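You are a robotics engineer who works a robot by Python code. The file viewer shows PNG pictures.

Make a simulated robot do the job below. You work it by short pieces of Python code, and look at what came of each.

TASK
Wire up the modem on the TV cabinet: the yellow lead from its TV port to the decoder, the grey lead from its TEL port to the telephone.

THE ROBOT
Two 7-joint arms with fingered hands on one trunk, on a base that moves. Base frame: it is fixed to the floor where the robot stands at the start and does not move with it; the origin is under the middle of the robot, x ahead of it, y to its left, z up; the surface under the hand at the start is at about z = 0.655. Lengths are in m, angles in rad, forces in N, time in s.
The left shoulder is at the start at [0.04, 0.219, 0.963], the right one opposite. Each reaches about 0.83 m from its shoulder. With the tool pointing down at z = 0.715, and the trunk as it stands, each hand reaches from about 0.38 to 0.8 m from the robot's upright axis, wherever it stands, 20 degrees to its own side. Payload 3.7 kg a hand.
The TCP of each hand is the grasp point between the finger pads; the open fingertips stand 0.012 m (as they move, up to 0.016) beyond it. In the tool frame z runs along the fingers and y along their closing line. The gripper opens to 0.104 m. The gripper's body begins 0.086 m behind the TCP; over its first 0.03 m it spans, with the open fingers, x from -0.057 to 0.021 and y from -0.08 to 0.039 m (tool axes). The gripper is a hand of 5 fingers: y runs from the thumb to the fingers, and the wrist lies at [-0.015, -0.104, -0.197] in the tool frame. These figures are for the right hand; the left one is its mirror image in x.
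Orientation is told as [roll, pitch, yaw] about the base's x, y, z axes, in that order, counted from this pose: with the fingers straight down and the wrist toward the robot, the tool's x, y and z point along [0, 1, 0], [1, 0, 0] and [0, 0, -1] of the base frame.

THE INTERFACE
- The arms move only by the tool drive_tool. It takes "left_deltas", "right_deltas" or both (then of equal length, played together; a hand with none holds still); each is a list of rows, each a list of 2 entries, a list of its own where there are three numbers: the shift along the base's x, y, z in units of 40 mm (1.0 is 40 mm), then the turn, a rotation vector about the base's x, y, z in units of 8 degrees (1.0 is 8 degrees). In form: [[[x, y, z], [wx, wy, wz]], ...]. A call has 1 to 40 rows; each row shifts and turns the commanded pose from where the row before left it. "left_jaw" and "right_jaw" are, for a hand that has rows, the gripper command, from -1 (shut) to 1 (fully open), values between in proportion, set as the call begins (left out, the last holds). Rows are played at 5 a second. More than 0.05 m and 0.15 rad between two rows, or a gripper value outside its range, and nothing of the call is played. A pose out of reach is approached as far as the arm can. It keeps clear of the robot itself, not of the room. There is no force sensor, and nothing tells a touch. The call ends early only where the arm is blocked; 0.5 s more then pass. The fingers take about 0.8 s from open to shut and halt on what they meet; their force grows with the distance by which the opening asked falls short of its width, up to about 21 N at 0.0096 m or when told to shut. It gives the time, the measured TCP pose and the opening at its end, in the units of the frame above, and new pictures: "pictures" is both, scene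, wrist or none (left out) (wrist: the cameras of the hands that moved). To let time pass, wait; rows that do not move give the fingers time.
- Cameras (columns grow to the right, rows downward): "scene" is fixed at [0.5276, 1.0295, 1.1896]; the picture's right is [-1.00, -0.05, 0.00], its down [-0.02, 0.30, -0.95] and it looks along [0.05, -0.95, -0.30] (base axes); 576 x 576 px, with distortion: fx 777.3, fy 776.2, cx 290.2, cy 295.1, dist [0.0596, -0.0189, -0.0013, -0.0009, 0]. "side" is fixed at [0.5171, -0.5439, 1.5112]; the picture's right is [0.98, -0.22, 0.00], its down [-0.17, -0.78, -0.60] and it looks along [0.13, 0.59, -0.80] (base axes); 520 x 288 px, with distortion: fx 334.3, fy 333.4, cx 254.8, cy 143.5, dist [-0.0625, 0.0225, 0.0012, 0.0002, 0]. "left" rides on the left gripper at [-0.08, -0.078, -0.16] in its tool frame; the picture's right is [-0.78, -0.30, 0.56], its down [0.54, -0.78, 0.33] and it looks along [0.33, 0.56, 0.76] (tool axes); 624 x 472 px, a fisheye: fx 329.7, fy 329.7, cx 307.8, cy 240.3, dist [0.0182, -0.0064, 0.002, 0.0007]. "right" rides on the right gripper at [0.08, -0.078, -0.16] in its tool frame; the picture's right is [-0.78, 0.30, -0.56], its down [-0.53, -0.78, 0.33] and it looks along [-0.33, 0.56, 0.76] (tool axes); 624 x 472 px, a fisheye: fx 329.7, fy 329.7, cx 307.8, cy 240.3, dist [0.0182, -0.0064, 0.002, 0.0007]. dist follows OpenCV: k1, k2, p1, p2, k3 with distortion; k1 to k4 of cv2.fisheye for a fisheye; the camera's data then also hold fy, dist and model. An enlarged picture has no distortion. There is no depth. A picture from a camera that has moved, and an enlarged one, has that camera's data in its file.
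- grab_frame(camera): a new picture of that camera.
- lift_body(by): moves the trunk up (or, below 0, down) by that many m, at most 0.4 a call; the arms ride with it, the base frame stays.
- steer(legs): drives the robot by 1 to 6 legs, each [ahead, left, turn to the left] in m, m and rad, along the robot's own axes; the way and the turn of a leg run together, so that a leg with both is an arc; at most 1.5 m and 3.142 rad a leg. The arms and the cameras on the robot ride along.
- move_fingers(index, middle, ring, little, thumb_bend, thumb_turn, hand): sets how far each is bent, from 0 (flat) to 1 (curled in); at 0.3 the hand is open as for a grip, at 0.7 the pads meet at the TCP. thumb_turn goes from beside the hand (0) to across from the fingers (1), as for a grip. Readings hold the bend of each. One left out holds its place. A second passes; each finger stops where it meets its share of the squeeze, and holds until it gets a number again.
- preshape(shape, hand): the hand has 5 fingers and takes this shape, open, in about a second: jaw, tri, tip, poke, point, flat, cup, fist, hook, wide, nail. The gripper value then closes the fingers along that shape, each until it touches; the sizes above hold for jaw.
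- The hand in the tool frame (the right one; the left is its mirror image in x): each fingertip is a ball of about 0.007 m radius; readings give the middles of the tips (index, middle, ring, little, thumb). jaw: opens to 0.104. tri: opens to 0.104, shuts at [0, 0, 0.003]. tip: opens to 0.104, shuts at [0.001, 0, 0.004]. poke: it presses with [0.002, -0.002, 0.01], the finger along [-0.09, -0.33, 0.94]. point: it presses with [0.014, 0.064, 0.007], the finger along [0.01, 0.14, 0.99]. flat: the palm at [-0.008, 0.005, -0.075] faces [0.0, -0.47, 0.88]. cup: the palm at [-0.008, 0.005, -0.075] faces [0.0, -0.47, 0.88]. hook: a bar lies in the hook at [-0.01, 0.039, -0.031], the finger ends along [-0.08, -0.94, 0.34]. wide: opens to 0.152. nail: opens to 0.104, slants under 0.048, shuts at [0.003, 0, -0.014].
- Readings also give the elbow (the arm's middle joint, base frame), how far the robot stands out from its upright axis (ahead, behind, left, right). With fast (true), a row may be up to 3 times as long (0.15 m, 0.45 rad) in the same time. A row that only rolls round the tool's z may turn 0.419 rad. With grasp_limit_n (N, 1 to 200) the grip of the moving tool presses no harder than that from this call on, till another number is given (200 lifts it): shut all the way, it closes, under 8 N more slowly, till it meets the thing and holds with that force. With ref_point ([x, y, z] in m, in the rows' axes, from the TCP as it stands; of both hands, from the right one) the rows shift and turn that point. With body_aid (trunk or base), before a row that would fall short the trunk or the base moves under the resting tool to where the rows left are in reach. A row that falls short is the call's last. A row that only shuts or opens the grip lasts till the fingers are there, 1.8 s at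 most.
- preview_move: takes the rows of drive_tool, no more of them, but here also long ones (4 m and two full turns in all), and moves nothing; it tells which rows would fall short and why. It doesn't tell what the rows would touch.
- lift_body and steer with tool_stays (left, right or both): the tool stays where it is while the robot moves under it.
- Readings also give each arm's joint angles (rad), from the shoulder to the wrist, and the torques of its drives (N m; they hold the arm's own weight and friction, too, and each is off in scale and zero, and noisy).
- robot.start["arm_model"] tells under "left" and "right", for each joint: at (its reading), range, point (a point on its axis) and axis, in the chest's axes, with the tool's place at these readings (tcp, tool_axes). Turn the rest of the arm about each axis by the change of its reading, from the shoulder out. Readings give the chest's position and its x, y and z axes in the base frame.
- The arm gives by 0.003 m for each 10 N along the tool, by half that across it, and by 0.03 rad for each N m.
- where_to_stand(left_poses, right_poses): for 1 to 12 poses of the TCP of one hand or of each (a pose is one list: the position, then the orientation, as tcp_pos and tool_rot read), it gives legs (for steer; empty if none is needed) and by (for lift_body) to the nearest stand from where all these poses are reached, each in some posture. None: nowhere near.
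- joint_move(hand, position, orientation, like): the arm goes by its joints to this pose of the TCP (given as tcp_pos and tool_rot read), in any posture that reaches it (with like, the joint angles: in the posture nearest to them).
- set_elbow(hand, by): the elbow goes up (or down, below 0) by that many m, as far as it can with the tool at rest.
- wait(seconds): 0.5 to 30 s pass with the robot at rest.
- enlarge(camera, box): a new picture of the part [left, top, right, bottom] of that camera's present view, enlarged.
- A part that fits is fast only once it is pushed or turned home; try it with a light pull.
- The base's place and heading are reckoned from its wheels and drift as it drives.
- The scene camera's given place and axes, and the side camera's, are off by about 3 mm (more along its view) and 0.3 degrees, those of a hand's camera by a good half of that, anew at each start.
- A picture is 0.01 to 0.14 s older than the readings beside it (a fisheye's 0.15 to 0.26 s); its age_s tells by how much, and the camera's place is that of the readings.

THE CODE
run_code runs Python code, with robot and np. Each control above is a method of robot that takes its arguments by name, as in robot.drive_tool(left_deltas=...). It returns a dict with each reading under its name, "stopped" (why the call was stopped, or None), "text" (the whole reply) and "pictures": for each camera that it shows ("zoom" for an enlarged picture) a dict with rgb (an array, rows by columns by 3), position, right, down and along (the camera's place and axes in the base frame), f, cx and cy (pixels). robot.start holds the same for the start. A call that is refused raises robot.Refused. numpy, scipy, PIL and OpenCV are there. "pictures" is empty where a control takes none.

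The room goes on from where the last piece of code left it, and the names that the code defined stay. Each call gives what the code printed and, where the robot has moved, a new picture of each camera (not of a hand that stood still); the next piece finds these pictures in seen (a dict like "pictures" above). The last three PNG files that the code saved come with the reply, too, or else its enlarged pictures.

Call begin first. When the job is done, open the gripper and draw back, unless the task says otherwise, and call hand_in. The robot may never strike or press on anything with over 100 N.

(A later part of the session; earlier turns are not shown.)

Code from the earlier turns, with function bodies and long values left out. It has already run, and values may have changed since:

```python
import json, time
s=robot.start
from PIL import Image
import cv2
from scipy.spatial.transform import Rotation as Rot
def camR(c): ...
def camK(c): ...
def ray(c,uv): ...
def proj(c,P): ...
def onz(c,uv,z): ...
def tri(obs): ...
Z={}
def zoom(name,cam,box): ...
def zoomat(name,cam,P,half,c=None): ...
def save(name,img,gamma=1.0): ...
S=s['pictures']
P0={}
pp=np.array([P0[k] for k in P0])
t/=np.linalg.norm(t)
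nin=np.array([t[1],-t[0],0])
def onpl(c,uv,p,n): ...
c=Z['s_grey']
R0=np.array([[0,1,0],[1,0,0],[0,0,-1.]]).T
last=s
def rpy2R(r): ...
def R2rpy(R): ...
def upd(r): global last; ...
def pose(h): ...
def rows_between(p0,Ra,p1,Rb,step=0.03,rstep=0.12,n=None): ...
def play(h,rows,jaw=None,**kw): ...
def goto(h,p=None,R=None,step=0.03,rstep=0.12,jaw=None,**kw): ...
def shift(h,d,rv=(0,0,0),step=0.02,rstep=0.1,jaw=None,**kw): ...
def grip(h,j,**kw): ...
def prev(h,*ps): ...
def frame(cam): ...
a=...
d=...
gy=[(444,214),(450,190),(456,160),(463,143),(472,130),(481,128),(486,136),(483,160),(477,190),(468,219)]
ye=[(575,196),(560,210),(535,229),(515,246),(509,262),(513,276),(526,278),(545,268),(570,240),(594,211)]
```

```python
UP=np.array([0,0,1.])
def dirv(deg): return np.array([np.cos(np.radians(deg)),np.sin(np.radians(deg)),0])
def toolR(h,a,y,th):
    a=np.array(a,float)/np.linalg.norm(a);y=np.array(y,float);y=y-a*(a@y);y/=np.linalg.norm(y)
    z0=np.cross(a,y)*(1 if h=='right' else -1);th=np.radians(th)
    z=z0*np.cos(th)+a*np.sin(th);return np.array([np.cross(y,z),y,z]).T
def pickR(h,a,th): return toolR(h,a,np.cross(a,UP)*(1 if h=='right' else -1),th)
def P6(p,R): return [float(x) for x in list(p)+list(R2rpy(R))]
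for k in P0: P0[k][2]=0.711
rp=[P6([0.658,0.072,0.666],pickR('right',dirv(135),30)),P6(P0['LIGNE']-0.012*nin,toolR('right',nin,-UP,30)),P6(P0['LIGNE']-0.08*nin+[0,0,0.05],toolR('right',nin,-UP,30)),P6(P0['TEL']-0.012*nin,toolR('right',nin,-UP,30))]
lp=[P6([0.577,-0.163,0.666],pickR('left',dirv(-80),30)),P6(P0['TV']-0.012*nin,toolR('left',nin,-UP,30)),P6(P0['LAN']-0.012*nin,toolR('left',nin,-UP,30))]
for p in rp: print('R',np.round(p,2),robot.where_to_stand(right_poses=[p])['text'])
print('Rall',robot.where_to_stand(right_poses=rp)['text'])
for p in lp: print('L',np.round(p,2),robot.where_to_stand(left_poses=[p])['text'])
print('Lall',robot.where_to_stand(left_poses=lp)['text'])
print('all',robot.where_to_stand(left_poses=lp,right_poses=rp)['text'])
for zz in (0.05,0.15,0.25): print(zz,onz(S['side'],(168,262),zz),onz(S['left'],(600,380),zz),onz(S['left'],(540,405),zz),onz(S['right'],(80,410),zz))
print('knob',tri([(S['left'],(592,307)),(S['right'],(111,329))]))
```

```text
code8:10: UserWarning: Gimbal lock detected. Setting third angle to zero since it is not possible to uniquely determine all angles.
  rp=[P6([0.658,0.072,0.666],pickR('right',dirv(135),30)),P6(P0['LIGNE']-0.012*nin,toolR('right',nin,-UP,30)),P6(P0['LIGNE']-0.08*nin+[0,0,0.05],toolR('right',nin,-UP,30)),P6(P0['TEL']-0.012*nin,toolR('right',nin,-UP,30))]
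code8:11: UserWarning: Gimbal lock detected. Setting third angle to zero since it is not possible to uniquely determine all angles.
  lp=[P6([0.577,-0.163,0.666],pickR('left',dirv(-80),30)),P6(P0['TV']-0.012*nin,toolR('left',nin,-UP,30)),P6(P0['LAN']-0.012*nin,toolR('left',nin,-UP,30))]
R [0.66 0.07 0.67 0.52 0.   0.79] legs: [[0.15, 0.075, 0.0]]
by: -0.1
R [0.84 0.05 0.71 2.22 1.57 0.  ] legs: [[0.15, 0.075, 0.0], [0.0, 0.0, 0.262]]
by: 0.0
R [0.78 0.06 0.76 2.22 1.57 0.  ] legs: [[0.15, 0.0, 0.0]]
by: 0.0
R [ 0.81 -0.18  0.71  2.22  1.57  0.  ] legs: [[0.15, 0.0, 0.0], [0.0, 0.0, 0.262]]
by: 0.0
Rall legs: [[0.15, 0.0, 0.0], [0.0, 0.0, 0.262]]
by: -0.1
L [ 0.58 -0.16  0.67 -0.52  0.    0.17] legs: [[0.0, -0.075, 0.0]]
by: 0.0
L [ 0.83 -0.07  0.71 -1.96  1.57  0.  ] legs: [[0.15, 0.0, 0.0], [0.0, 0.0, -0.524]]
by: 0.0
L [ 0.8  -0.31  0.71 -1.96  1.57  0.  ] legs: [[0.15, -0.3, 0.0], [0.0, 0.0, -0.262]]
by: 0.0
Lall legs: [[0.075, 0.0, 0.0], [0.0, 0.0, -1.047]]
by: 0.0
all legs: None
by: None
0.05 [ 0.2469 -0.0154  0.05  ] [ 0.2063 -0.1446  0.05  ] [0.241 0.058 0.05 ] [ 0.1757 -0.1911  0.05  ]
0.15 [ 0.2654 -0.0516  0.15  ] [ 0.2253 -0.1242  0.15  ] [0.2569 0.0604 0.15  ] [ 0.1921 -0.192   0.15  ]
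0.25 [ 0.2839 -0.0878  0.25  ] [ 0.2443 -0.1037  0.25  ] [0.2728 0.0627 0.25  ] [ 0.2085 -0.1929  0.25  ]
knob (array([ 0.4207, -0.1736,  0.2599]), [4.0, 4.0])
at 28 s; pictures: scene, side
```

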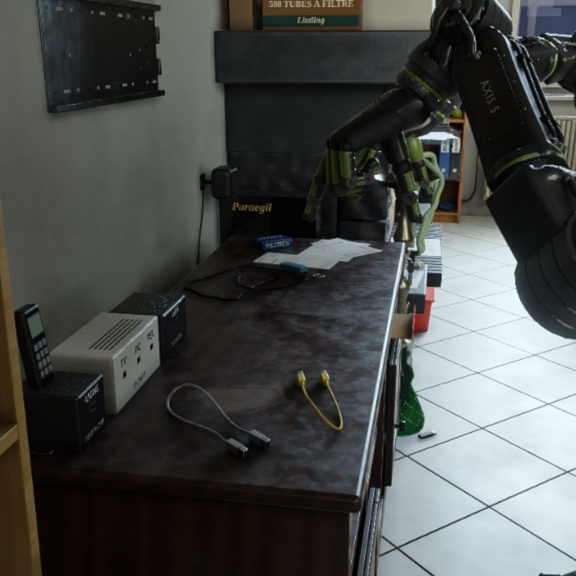

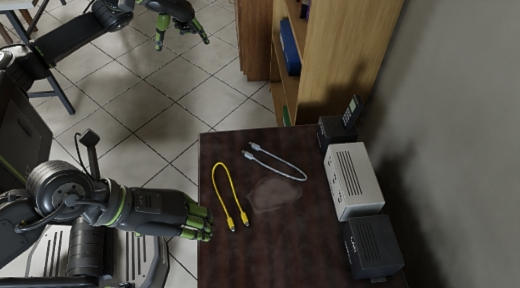

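```python
save('a',zoom('side_base','side',[0,130,260,288]),0.6)
save('b',zoom('scene_front','scene',[320,220,576,576]),0.6)
save('c',zoom('r_base','right',[0,220,300,472]),0.6)
AM=s['arm_model']
from scipy.optimize import least_squares
def fk(h,q,full=False):
    m=AM[h];R=np.eye(3);t_=np.zeros(3);pts=[];axs=[]
    for i in range(7):
        ax=np.array(m['axis'][i]);ax=ax/np.linalg.norm(ax);p=np.array(m['point'][i])
        pts.append(R@p+t_);axs.append(R@ax)
        Ri=Rot.from_rotvec(ax*(q[i]-m['at'][i])).as_matrix()
        t_=R@(p-Ri@p)+t_;R=R@Ri
    P=R@np.array(m['tcp'])+t_;RR=R@np.array(m['tool_axes']).T
    return (P,RR,np.array(pts),np.array(axs)) if full else (P,RR)
def ik(h,p,R,stand,q0,it=80,mar=0.03):
    x,y,yaw,zc=stand;C=Rot.from_euler('z',yaw).as_matrix();p=C.T@(np.array(p)-[x,y,zc]);R=C.T@R
    rg=np.array(AM[h]['range']);q=np.clip(q0,rg[:,0]+mar,rg[:,1]-mar)
    for k in range(it):
        P,RR,pts,axs=fk(h,q,True)
        e=np.r_[p-P,0.3*Rot.from_matrix(R@RR.T).as_rotvec()]
        if np.linalg.norm(e)<3e-4: break
        J=np.r_[np.cross(axs,P-pts).T,0.3*axs.T]
        for _ in range(2):
            dq=J.T@np.linalg.solve(J@J.T+1e-4*np.eye(6),e)
            bad=((q<=rg[:,0]+mar+1e-6)&(dq<0))|((q>=rg[:,1]-mar-1e-6)&(dq>0))
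            if not bad.any(): break
            J=J.copy();J[:,bad]=0
        dq*=min(1,0.4/np.abs(dq).max());q=np.clip(q+dq,rg[:,0]+mar,rg[:,1]-mar)
    return q,np.linalg.norm(e),C@pts[3]+[x,y,zc],C@pts[5]+[x,y,zc]
for h in ('left','right'):
    P,RR,pts,axs=fk(h,AM[h]['at'],True);print(h,np.linalg.norm(pts[3]-pts[1]),np.linalg.norm(pts[5]-pts[3]),RR.T@(pts[5]-P))
rng=np.random.default_rng(0)
def iks(h,p,R,stand,n=8,mar=0.03):
    rg=np.array(AM[h]['range']);out=[]
    for i in range(n):
        q0=np.array(last[h+'_joint angles']) if i==0 else rng.uniform(rg[:,0],rg[:,1])
        q,e,el,wr=ik(h,p,R,stand,q0,mar=mar)
        if e<1e-3: out.append((q,el,np.minimum(q-rg[:,0],rg[:,1]-q).min()))
    return out
for st in [(0.12,0.0,0.0,0.9),(0.13,0.1,0.0,0.9),(0.14,0.2,-0.13,0.9),(0.13,0.1,0.3,0.9)]:
    print(st)
    for p in rp:
        o=iks('right',p[:3],rpy2R(p[3:]),st);print('  ',np.round(p[:3],2),len(o),[(q.round(2).tolist(),el.round(2).tolist()) for q,el,m in sorted(o,key=lambda x:-x[2])[:1]])
```

```text
left 0.3178750068816358 0.29349374780393533 [ 0.0151 -0.1044 -0.1973]
right 0.3178084171320829 0.29344098214121356 [-0.015  -0.1045 -0.1973]
(0.12, 0.0, 0.0, 0.9)
   [0.66 0.07 0.67] 0 []
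   [0.84 0.05 0.71] 2 [([1.44, 0.2, -1.63, 0.85, -1.21, 0.55, -0.5], [0.47, -0.26, 0.86])]
   [0.78 0.06 0.76] 3 [([1.3, 0.35, -1.24, 1.34, -1.88, 0.81, 0.01], [0.45, -0.31, 0.82])]
   [ 0.81 -0.18  0.71] 4 [([1.05, 0.62, -0.81, 1.1, -1.54, 1.01, -0.78], [0.4, -0.39, 0.78])]
(0.13, 0.1, 0.0, 0.9)
   [0.66 0.07 0.67] 4 [([1.23, 0.54, -1.24, 1.36, 1.78, -1.01, 0.01], [0.44, -0.27, 0.81])]
   [0.84 0.05 0.71] 4 [([1.51, 0.45, -1.77, 1.03, -0.94, 0.52, -0.7], [0.46, -0.24, 0.88])]
   [0.78 0.06 0.76] 5 [([1.9, 0.53, -2.22, 1.48, -0.75, 0.25, -0.54], [0.44, -0.27, 0.98])]
   [ 0.81 -0.18  0.71] 6 [([0.91, 0.42, 0.03, 0.95, 1.08, -1.49, 2.06], [0.41, -0.25, 0.74])]
(0.14, 0.2, -0.13, 0.9)
   [0.66 0.07 0.67] 2 [([1.69, 0.52, -2.05, 1.23, 2.67, -0.82, -0.57], [0.41, -0.2, 0.93])]
   [0.84 0.05 0.71] 5 [([1.28, 0.38, -1.2, 0.84, -1.27, 0.88, -0.89], [0.43, -0.16, 0.82])]
   [0.78 0.06 0.76] 6 [([1.4, 0.65, -1.41, 1.36, -1.3, 0.75, -0.53], [0.39, -0.23, 0.86])]
   [ 0.81 -0.18  0.71] 0 []
(0.13, 0.1, 0.3, 0.9)
   [0.66 0.07 0.67] 8 [([1.2, 1.04, -1.3, 1.68, 1.82, -0.84, 0.13], [0.47, -0.3, 0.84])]
   [0.84 0.05 0.71] 3 [([1.07, 0.93, -1.09, 1.43, -1.62, 0.7, -0.31], [0.48, -0.28, 0.81])]
   [0.78 0.06 0.76] 5 [([1.72, 1.11, -1.88, 1.79, -1.62, 0.46, 0.1], [0.46, -0.31, 0.92])]
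   [ 0.81 -0.18  0.71] 6 [([0.43, 1.09, -0.13, 1.28, 1.76, -1.12, 2.22], [0.39, -0.34, 0.77])]
at 31 s; pictures: a.png, b.png, c.png
```

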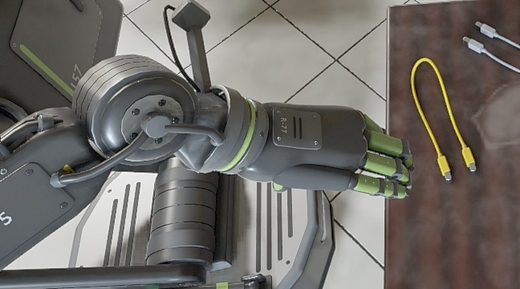

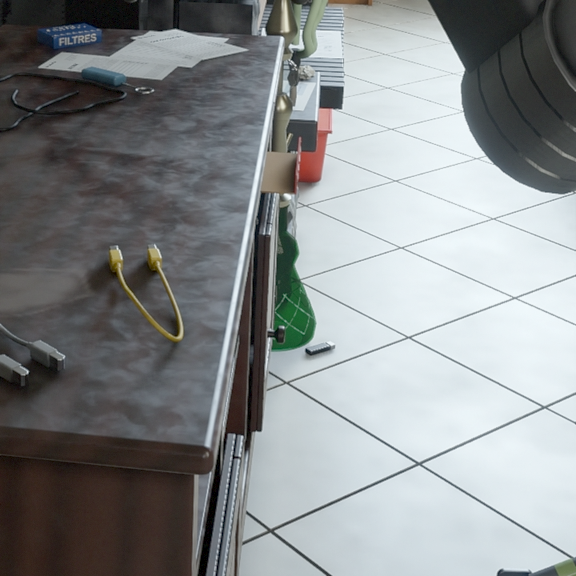

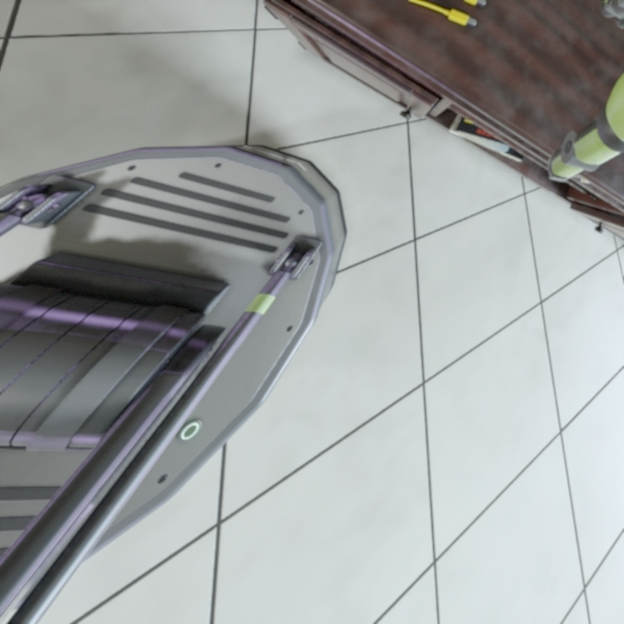

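```python
oR=[(0,195),(60,165),(130,150),(200,146),(248,145),(310,160),(340,195),(347,240),(335,280),(315,325),(265,400),(170,505),(90,555)]
oS=[(300,176),(325,192),(336,215),(335,250),(322,285)]
oL=[(622,382),(600,380),(570,386),(540,404),(518,432),(504,468)]
for zz in (0.05,0.12,0.2):
    print(zz)
    print(' R',[onz(Z['r_base'],u,zz)[:2].round(2).tolist() for u in oR])
    print(' S',[onz(Z['side_base'],u,zz)[:2].round(2).tolist() for u in oS])
    print(' L',[onz(S['left'],u,zz)[:2].round(2).tolist() for u in oL])
print('knob',tri([(Z['scene_front'],(282,334)),(Z['r_base'],(405,113))]))
def clear(x,y): return (np.array([0.487,0.177,0])-[x,y,0])@nin
def best(h,p,st,n=6):
    o=iks(h,p[:3],rpy2R(p[3:]),st,n=n,mar=0.12)
    o=[x for x in o if x[1][2]>0.78]
    return max(o,key=lambda x:x[0][3]) if o else None
for yaw in (-0.13,-0.4,-0.7):
  for y in (-0.05,-0.15,-0.25):
    x=0.487-(0.35+(0.177-y)*0.1295)/0.9916
    st=(x,y,yaw,0.92)
    b=[best('left',p,st) for p in lp]
    print(np.round(st,2),[None if k is None else k[0].round(1).tolist() for k in b])
```

```text
0.05
 R [[0.08, 0.3], [0.13, 0.28], [0.18, 0.22], [0.22, 0.14], [0.25, 0.07], [0.26, -0.05], [0.21, -0.16], [0.13, -0.23], [0.06, -0.26], [-0.02, -0.27], [-0.13, -0.27], [-0.25, -0.23], [-0.3, -0.17]]
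 S [[0.18, 0.16], [0.24, 0.1], [0.26, 0.04], [0.25, -0.05], [0.22, -0.12]]
 L [[0.16, -0.21], [0.21, -0.14], [0.24, -0.05], [0.24, 0.06], [0.2, 0.15], [0.1, 0.24]]
0.12
 R [[0.09, 0.26], [0.15, 0.25], [0.19, 0.19], [0.23, 0.12], [0.26, 0.06], [0.26, -0.06], [0.22, -0.16], [0.15, -0.23], [0.08, -0.25], [0.01, -0.27], [-0.1, -0.27], [-0.21, -0.23], [-0.25, -0.17]]
 S [[0.19, 0.13], [0.25, 0.07], [0.27, 0.01], [0.26, -0.07], [0.23, -0.14]]
 L [[0.17, -0.19], [0.22, -0.13], [0.26, -0.04], [0.25, 0.06], [0.21, 0.15], [0.12, 0.23]]
0.2
 R [[0.11, 0.23], [0.16, 0.21], [0.21, 0.16], [0.24, 0.09], [0.26, 0.04], [0.27, -0.07], [0.23, -0.16], [0.16, -0.23], [0.1, -0.25], [0.03, -0.26], [-0.06, -0.26], [-0.17, -0.23], [-0.21, -0.17]]
 S [[0.21, 0.09], [0.27, 0.03], [0.29, -0.02], [0.28, -0.1], [0.25, -0.17]]
 L [[0.19, -0.17], [0.23, -0.11], [0.27, -0.03], [0.27, 0.06], [0.23, 0.14], [0.15, 0.22]]
knob (array([ 0.3946, -0.1839,  0.5684]), [0.7, 0.7])
[ 0.1  -0.05 -0.13  0.92] [[1.6, 0.3, -1.9, 1.9, -2.5, 1.2, -0.7], [1.7, -0.2, 2.4, 0.8, 1.9, 1.2, -1.9], None]
[ 0.09 -0.15 -0.13  0.92] [[1.8, 0.6, -2.2, 2.1, -2.6, 1.0, -0.6], [1.1, 0.2, 0.0, 0.6, -2.2, 1.4, -1.2], [1.5, 0.1, -1.8, 0.6, -0.7, 0.6, -0.9]]
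[ 0.08 -0.25 -0.13  0.92] [[1.1, 1.0, -1.3, 2.2, -2.5, 1.0, -1.4], None, [1.7, 0.2, -2.4, 0.8, 0.3, 0.6, -1.5]]
[ 0.1  -0.05 -0.4   0.92] [[1.1, 0.7, -1.4, 2.2, -2.7, 1.5, -1.0], [1.8, -0.0, 2.4, 1.2, -1.2, -1.2, 1.0], [1.7, 0.2, -2.4, 0.9, 0.2, 0.3, -1.2]]
[ 0.09 -0.15 -0.4   0.92] [[1.9, 0.9, -2.3, 2.3, 0.4, -1.1, 2.6], None, [1.6, 0.6, -2.1, 1.2, 2.5, -0.3, 2.3]]
[ 0.08 -0.25 -0.4   0.92] [[0.4, 1.4, -0.7, 2.4, 0.5, -1.0, 1.9], [0.8, 0.9, -0.3, 0.8, 1.6, -1.4, 1.9], [1.0, 0.8, -0.9, 1.2, 1.6, -0.8, 2.5]]
[ 0.1  -0.05 -0.7   0.92] [None, [0.6, 1.4, -0.7, 1.5, -1.1, 0.6, -0.8], [1.1, 0.8, -1.1, 1.4, -1.9, 0.7, -0.0]]
[ 0.09 -0.15 -0.7   0.92] [None, [1.9, 1.6, -2.3, 1.3, 2.6, -0.7, 1.8], None]
[ 0.08 -0.25 -0.7   0.92] [None, [2.1, 1.6, -2.4, 1.1, 2.7, -1.0, 1.6], [1.8, 1.3, -2.2, 1.5, -0.8, 0.4, -0.9]]
at 31 s; pictures: none, as the robot has not moved
```

```python
upd(robot.preshape(shape='tip',hand='left'))
upd(robot.preshape(shape='tip',hand='right'))
r=upd(robot.steer(legs=[[0,0,-0.4],[0.095*np.cos(0.4)+0.08*np.sin(0.4),0.095*np.sin(0.4)-0.08*np.cos(0.4),0]]))
print(r['text'])
```

```text
time_s: 38.1
left_tcp_pos: [0.6205, -0.1249, 1.0109]
left_tool_rot: [0.0, 0.004, -0.404]
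left_width: 0.0919
left_shape: tip
left_bend: [0.31, 0.93, 0.95, 0.96, 0.34, 0.97]
left_fingertips: [[0.0002, 0.0579, 0.0016], [0.0091, -0.0043, -0.0466], [0.0257, -0.0076, -0.0555], [0.0366, -0.0078, -0.0618], [-0.0008, -0.0592, 0.0022]]
left_joint angles: [1.669, 0.559, -0.831, 1.705, 1.129, -2.014, 0.873]
left_joint torques: [14.1, -0.42, 4.67, -0.1, -0.42, 0.35, 0.14]
left_elbow: [0.5346, 0.1381, 1.0063]
right_tcp_pos: [0.3849, -0.5088, 0.9557]
right_tool_rot: [0.001, 0.004, -0.403]
right_width: 0.099
right_shape: tip
right_bend: [0.31, 0.93, 0.95, 0.96, 0.3, 0.97]
right_fingertips: [[0.0002, 0.0581, 0.0014], [-0.0087, -0.0046, -0.0468], [-0.0253, -0.0068, -0.0551], [-0.0363, -0.0079, -0.0626], [0.0001, -0.0601, 0.0022]]
right_joint angles: [-0.131, 2.238, 0.471, 2.051, 1.836, -1.011, 0.806]
right_joint torques: [8.47, 6.58, 5.35, -3.99, -0.31, 0.49, 0.12]
right_elbow: [-0.002, -0.5425, 1.1656]
trunk travel left (down, up): [-0.2, 0.271]
robot x, y, heading: [0.102, -0.0824, -0.403]
stands out: [0.565, 0.436, 0.452, 0.543]
chest position: [0.0991, -0.0833, 0.9625]
chest axes: [[0.92, -0.3919, -0.0016], [0.3919, 0.92, 0.0008], [0.0012, -0.0014, 1.0]]
at 38 s; pictures: scene, right, left, side
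```

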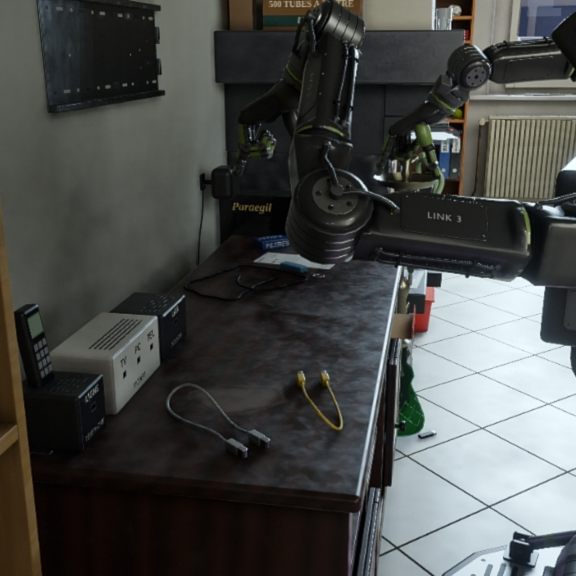

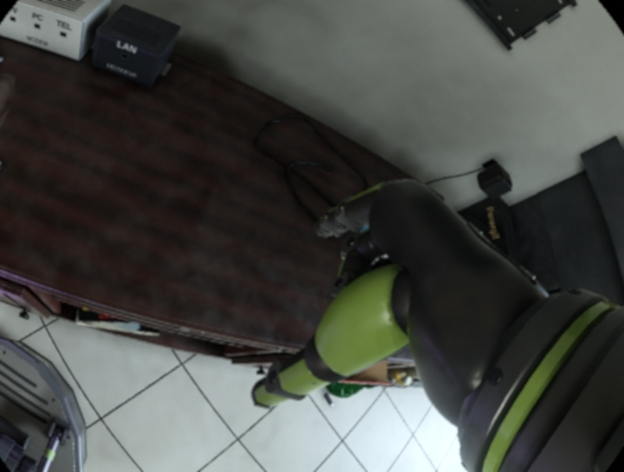

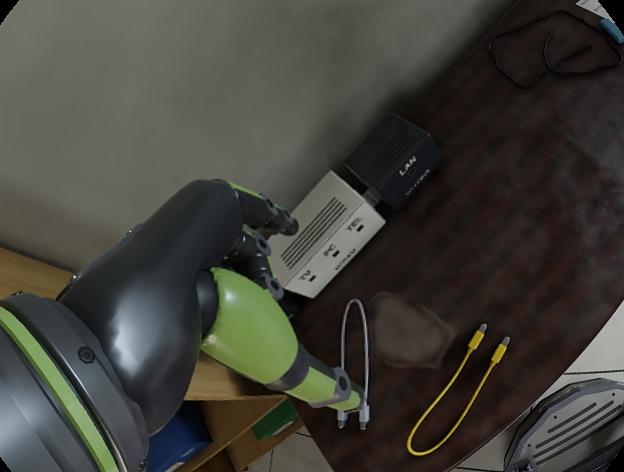

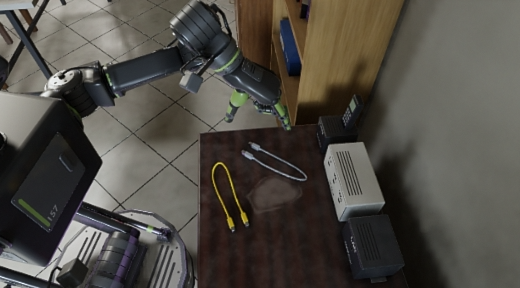

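```python
Y1=np.array([0.5773,-0.1632,0.662])
save('a',zoomat('y_v1','left',Y1+[-0.02,0,0],40),0.8)
Rp=pickR('left',dirv(-80),30);Ri=toolR('left',nin,-UP,30)
print(prev('left',(Y1+[0,0,0.12],Rp),(Y1+[0,0,0.003],Rp)))
print(prev('left',(Y1+[0,0,0.12],Rp),(Y1+[0,0,0.003],Rp),(Y1+[0.03,0,0.10],Rp),(P0['TV']-0.1*nin+[0,0,0.06],Ri),(P0['TV']-0.012*nin,Ri)))
```

```text
every row is in reach
left fingertips at the last pose, as now bent (base frame): [[0.635, -0.154, 0.664], [0.568, -0.133, 0.702], [0.562, -0.116, 0.701], [0.559, -0.104, 0.701], [0.52, -0.176, 0.664]]
every row is in reach
left fingertips at the last pose, as now bent (base frame): [[0.83, -0.067, 0.653], [0.803, -0.025, 0.715], [0.785, -0.024, 0.718], [0.772, -0.022, 0.72], [0.831, -0.067, 0.77]]
at 42 s; pictures: scene, side, a.png
```

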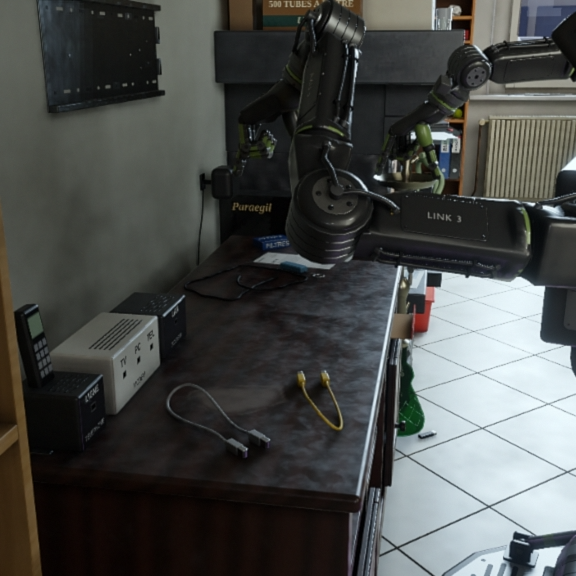

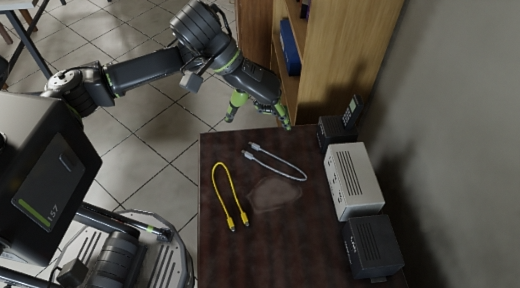

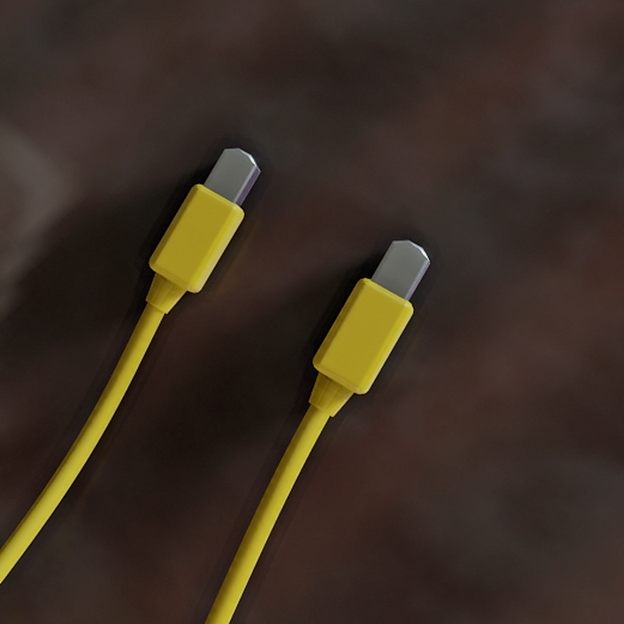

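```python
goto('left',Y1+[0,0,0.14],Rp,jaw=-0.45)
print(last['left_joint angles'],last['left_elbow'])
save('a',zoomat('y_v2','left',Y1+[-0.02,0,0],55),0.8)
goto('left',Y1+[0,0,0.05],Rp)
print(last['left_joint angles'],last['left_elbow'],last['left_fingertips'])
save('b',zoomat('y_v3','left',Y1+[-0.01,0,0.01],75),0.8)
```

```text
left at [ 0.5777 -0.1625  0.8015] err mm [ 0.4  0.7 -0.5] deg [-0.17 -0.15 -0.09] w 0.0288
[1.255, 0.785, -1.197, 2.285, 0.689, -1.649, 2.061] [0.5165, 0.2103, 0.8938]
left at [ 0.5778 -0.1652  0.713 ] err mm [ 0.5 -2.   1. ] deg [-0.06 -0.13 -0.09] w 0.0289
[1.086, 0.796, -1.351, 2.231, 0.429, -1.492, 2.128] [0.5022, 0.2161, 0.8562] [[-0.0002, 0.0212, 0.0044], [0.0091, -0.0043, -0.0466], [0.0256, -0.0078, -0.056], [0.0358, -0.0076, -0.0607], [0.0006, -0.0216, 0.0034]]
at 47 s; pictures: scene, left, side, a.png, b.png
```

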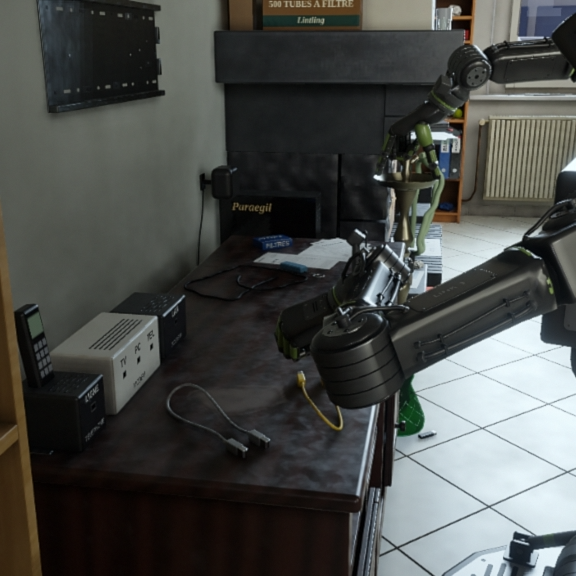

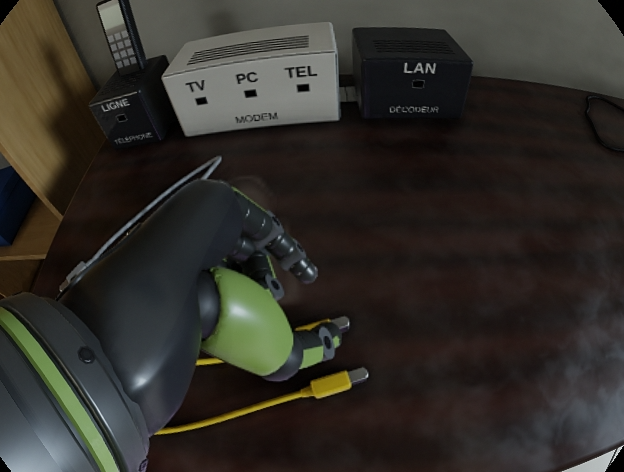

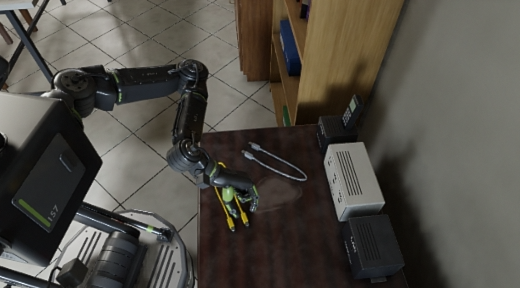

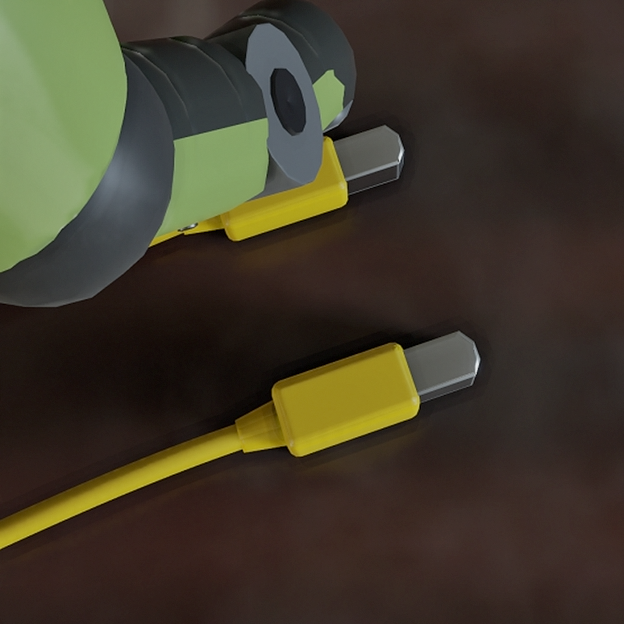

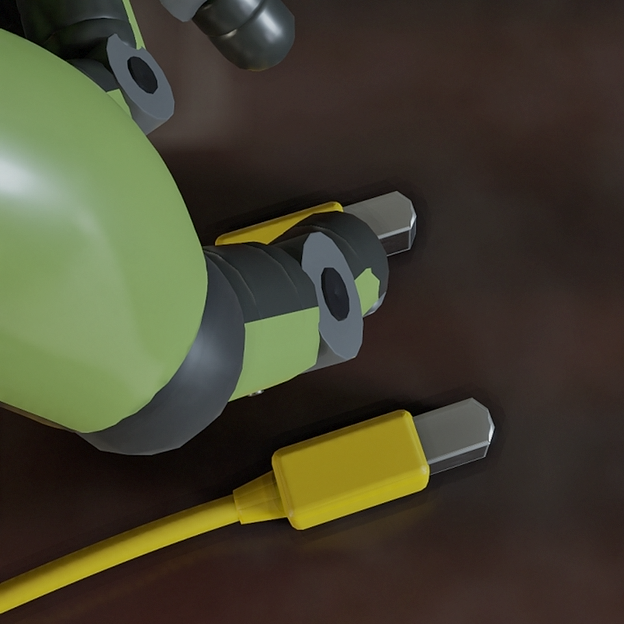

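```python
from PIL import ImageDraw
def crop(c,ctr,half,size=480,gamma=0.7,pts=None,lines=None):
    img=c['rgb'] if isinstance(c,dict) else c
    x0,y0=int(ctr[0]-half),int(ctr[1]-half);k=size/(2*half)
    M=np.array([[k,0,-k*(x0-0.5)-0.5],[0,k,-k*(y0-0.5)-0.5]])
    im=cv2.warpAffine(img,M,(size,size),flags=cv2.INTER_CUBIC)
    im=(255*(im/255.)**gamma).astype(np.uint8)
    f=lambda u:(M[0,0]*u[0]+M[0,2],M[1,1]*u[1]+M[1,2])
    for L,col in (lines or []):
        q=np.array([f(u) for u in L]);cv2.polylines(im,[(q*16).astype(np.int32)],False,col,1,cv2.LINE_AA,4)
    I=Image.fromarray(im);d=ImageDraw.Draw(I)
    st=10 if half<=60 else 20 if half<=130 else 50
    for x in range((x0//st+1)*st,int(x0+2*half),st):
        X=f((x,0))[0];d.line([(X,0),(X,8)],fill=(0,255,255));d.text((X-9,9),str(x),fill=(0,255,255))
    for y in range((y0//st+1)*st,int(y0+2*half),st):
        Y=f((0,y))[1];d.line([(0,Y),(8,Y)],fill=(0,255,255));d.text((10,Y-5),str(y),fill=(0,255,255))
    for u in (pts if pts is not None else []):
        X,Y=f(u);d.ellipse([X-2,Y-2,X+2,Y+2],outline=(255,0,0))
    return np.array(I)
fl=frame('left')
zoomat('p_TV1','left',P0['TV'],40,fl);zoomat('p_LAN1','left',P0['LAN'],40,fl);zoomat('p_TEL1','left',P0['TEL'],40,fl);zoomat('p_LIGNE1','left',P0['LIGNE'],40,fl)
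save('a',np.hstack([crop(Z['y_v1'],(400,275),60),crop(Z['y_v2'],(440,370),60),crop(Z['y_v3'],(450,440),60)]))
save('b',np.hstack([crop(Z['p_TV1'],(312,312),100),crop(Z['p_LAN1'],(312,312),100,gamma=0.5),crop(Z['p_TEL1'],(312,312),100)]))
save('c',np.hstack([crop(Z['y_v1'],(230,180),60),crop(Z['y_v2'],(370,160),60),crop(Z['y_v3'],(385,225),60)]))
```

```text
at 47 s; pictures: a.png, b.png, c.png
```

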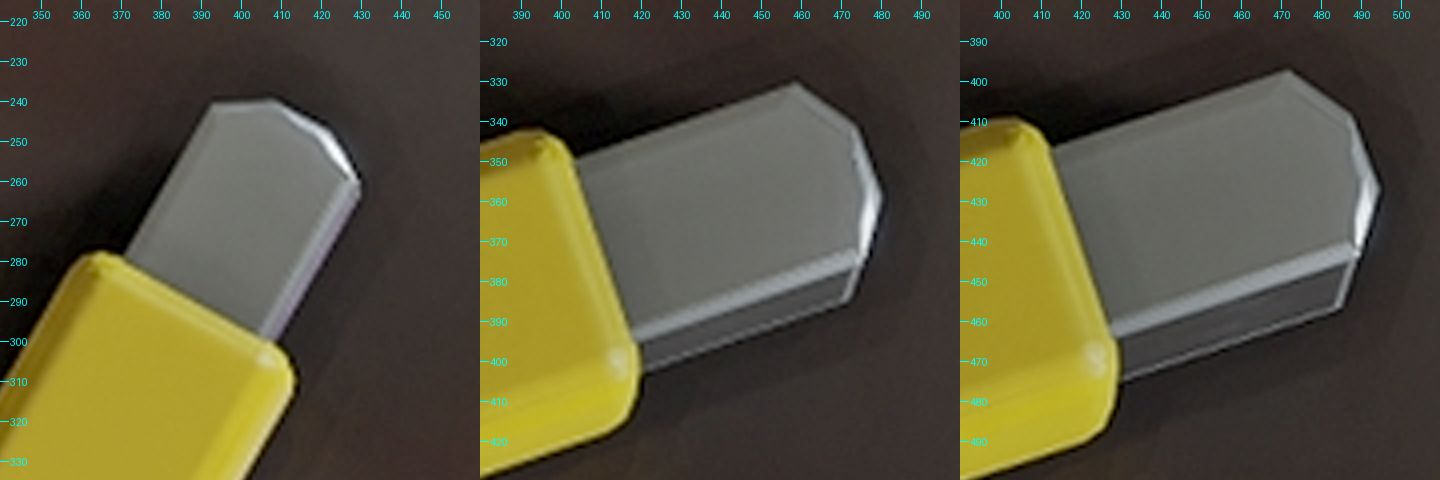

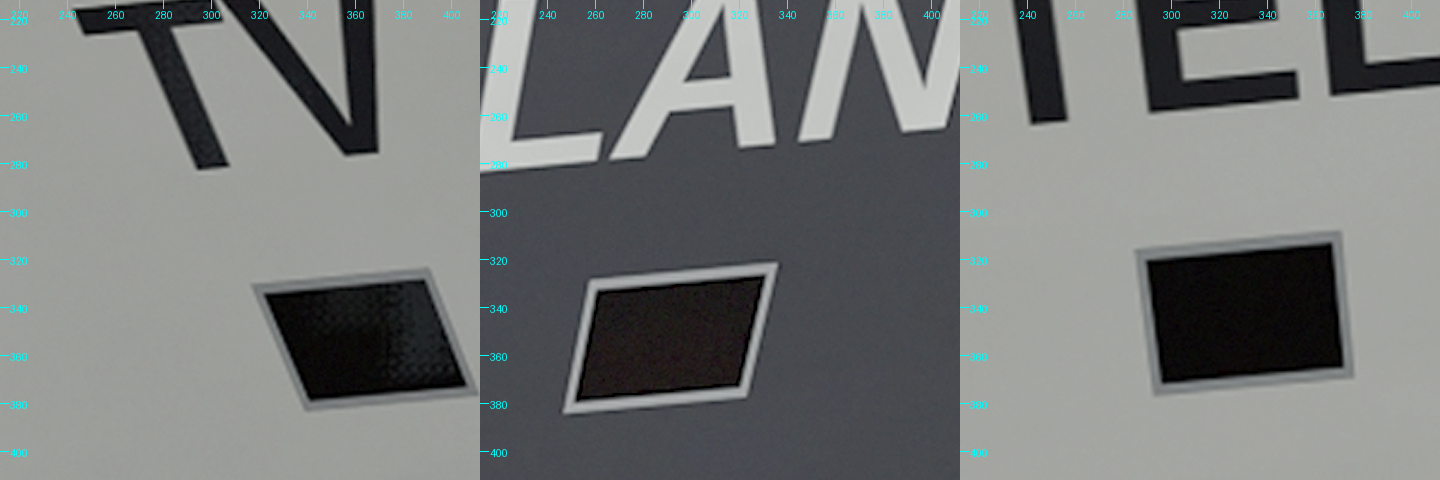

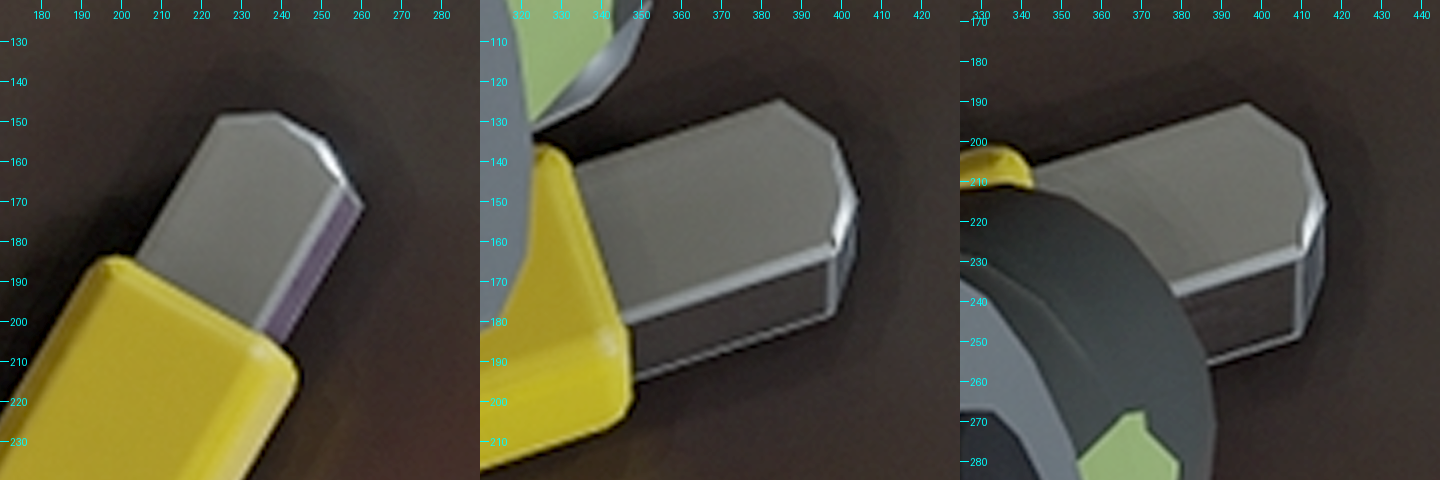

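```python
def stand_now():
    c=last['chest position'];ax=last['chest axes'];return (c[0],c[1],np.arctan2(ax[0][1],ax[0][0]),c[2])
CAMT={}
for h in ('left','right'):
    c=frame(h);p,R=pose(h);CAMT[h]=(R.T@(c['position']-p),camR(c)@R);print(h,CAMT[h])
def camfrom(h,p,R):
    return {'position':p+R@CAMT[h][0],**dict(zip(('right','down','along'),CAMT[h][1]@R.T)),'f':329.7,'fy':329.7,'cx':307.8,'cy':240.3,'dist':S[h]['dist'],'model':'fisheye'}
def handpts(h,p,R):
    m=1 if h=='right' else -1
    q=np.array([[0,0.06,0.005],[0,-0.06,0.005],[-0.05,0.04,-0.04],[0.02,0.04,-0.07],[-0.05,0.03,-0.08],[0,-0.04,-0.1],[-0.015,-0.104,-0.197],[0.08,-0.078,-0.16]])*[m,1,1]
    return p+q@R.T
def campose(h,T,az,el,dist,pix=None,zmin=0.72,other=True,nshow=3,ns=3):
    # az, el: direction from the target to the camera
    T=np.array(T);v=dirv(az)*np.cos(np.radians(el))+UP*np.sin(np.radians(el));C=T+dist*v
    st=stand_now();out=[];o='left' if h=='right' else 'right'
    op=np.r_[handpts(o,*pose(o)),np.linspace(last[o+'_elbow'],handpts(o,*pose(o))[6],4)]
    for px in ([pix] if pix else [(190,190),(260,120),(170,290)]):
        if h=='left': px=(616-px[0],px[1])
        d=ray(camfrom(h,np.zeros(3),np.eye(3)),px)[1]
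        Ra=Rot.align_vectors([-v],[d])[0].as_matrix()
        for ro in np.arange(0,360,20):
            R=Rot.from_rotvec(v*np.radians(ro)).as_matrix()@Ra;p=C-R@CAMT[h][0];hp=handpts(h,p,R)
            if hp[:6,2].min()<zmin or hp[6,2]<zmin+0.05: continue
            dd=(hp-P0['TV'])@nin
            if (dd>0.05).any() or ((dd>-0.04)&(hp[:,2]<0.80)).any(): continue
            dm=np.linalg.norm(hp[:,None]-op[None],axis=2).min()
            if other and dm<0.11: continue
            for q,elb,m in iks(h,p,R,st,n=ns,mar=0.1):
                if elb[2]<0.8: continue
                out.append((float(np.abs(q-last[h+'_joint angles']).sum()+Rot.from_matrix(R@pose(h)[1].T).magnitude()),p,R,q,elb,dm,px))
    out.sort(key=lambda x:x[0])
    for x in out[:nshow]: print(round(x[0],2),x[1],R2rpy(x[2]),'q',x[3].round(2),'elb',x[4].round(2),'gap',round(x[5],2),x[6])
    return out
t0=time.time();o=campose('right',Y1,-85,30,0.30);print(time.time()-t0)
```

```text
left (array([-0.0795, -0.0774, -0.1611]), array([[-0.7752, -0.297 ,  0.5576],
       [ 0.5368, -0.7749,  0.3337],
       [ 0.3328,  0.558 ,  0.7602]]))
right (array([ 0.0784, -0.0765, -0.1592]), array([[-0.7753,  0.2966, -0.5576],
       [-0.5359, -0.7762,  0.3322],
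       [-0.3343,  0.5564,  0.7607]]))
0.013235092163085938
at 47 s; pictures: none, as the robot has not moved
```

```python
for az,el,d in [(-85,30,0.38),(-70,30,0.38),(-100,30,0.38)]:
    t0=time.time();print(az,el,d);o=campose('right',Y1,az,el,d);print(len(o),time.time()-t0)
```

```text
-85 30 0.38
code9:28: RuntimeWarning: divide by zero encountered in scalar divide
  dq*=min(1,0.4/np.abs(dq).max());q=np.clip(q+dq,rg[:,0]+mar,rg[:,1]-mar)
14.89 [ 0.5179 -0.325   0.8071] [-1.6136  1.2418  3.0344] q [ 1.08  0.46 -0.77  1.18 -1.2   1.84 -1.  ] elb [ 0.24 -0.52  0.84] gap 0.15 (190, 190)
16.02 [ 0.6699 -0.3104  0.8267] [-1.0948  0.2946  2.4146] q [ 1.71  0.19 -2.09  0.65 -0.05  1.38 -0.05] elb [ 0.32 -0.46  1.  ] gap 0.13 (260, 120)
16.49 [ 0.4962 -0.3403  0.8015] [2.2871 1.1393 1.0326] q [ 1.52  0.52 -1.98  0.96 -0.14  1.58 -2.31] elb [ 0.25 -0.54  0.94] gap 0.14 (260, 120)
3 6.400155067443848
-70 30 0.38
0 7.2312822341918945
-100 30 0.38
12.42 [ 0.4929 -0.3031  0.8003] [-1.0485  0.5833  2.9741] q [ 1.85  0.62 -2.04  1.5   2.72 -1.27  2.77] elb [ 0.22 -0.56  1.03] gap 0.15 (170, 290)
13.15 [ 0.5058 -0.2946  0.8491] [-2.3004  1.1516  1.9955] q [ 0.87  0.73 -0.77  1.7  -1.01  1.2  -0.74] elb [ 0.15 -0.56  0.81] gap 0.13 (260, 120)
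13.46 [ 0.5403 -0.2952  0.8584] [-1.839   0.9491  2.2237] q [ 1.24  0.81 -1.24  1.68 -0.77  0.95 -0.49] elb [ 0.17 -0.58  0.89] gap 0.13 (260, 120)
20 5.706883430480957
at 47 s; pictures: none, as the robot has not moved
```

```python
goto('left',Y1+[0.0,0.11,0.07],Rp)
fl=frame('left');zoomat('y_v4','left',Y1+[-0.02,0,0],45,fl);zoomat('p_TV2','left',P0['TV'],40,fl);zoomat('p_LAN2','left',P0['LAN'],40,fl);zoomat('p_TEL2','left',P0['TEL'],40,fl)
goto('left',Y1+[0.11,0.02,0.09],Rp)
fl=frame('left');zoomat('y_v5','left',Y1+[-0.02,0,0],50,fl);zoomat('p_TV3','left',P0['TV'],45,fl);zoomat('p_LAN3','left',P0['LAN'],45,fl);zoomat('p_TEL3','left',P0['TEL'],45,fl)
save('a',np.hstack([crop(Z['y_v4'],(312,312),312,624),crop(Z['y_v5'],(312,312),312,624)]))
save('b',np.vstack([np.hstack([crop(Z['p_%s%d'%(k,i)],(312,312),312,400) for k in ('TV','TEL','LAN')]) for i in (2,3)]))
```

```text
left at [ 0.5766 -0.0512  0.7326] err mm [-0.7  2.   0.6] deg [ 0.13  0.14 -0.09] w 0.0289
left at [ 0.6882 -0.1431  0.7515] err mm [ 0.9  0.1 -0.5] deg [0.09 0.02 0.43] w 0.0289
at 51 s; pictures: scene, left, side, a.png, b.png
```

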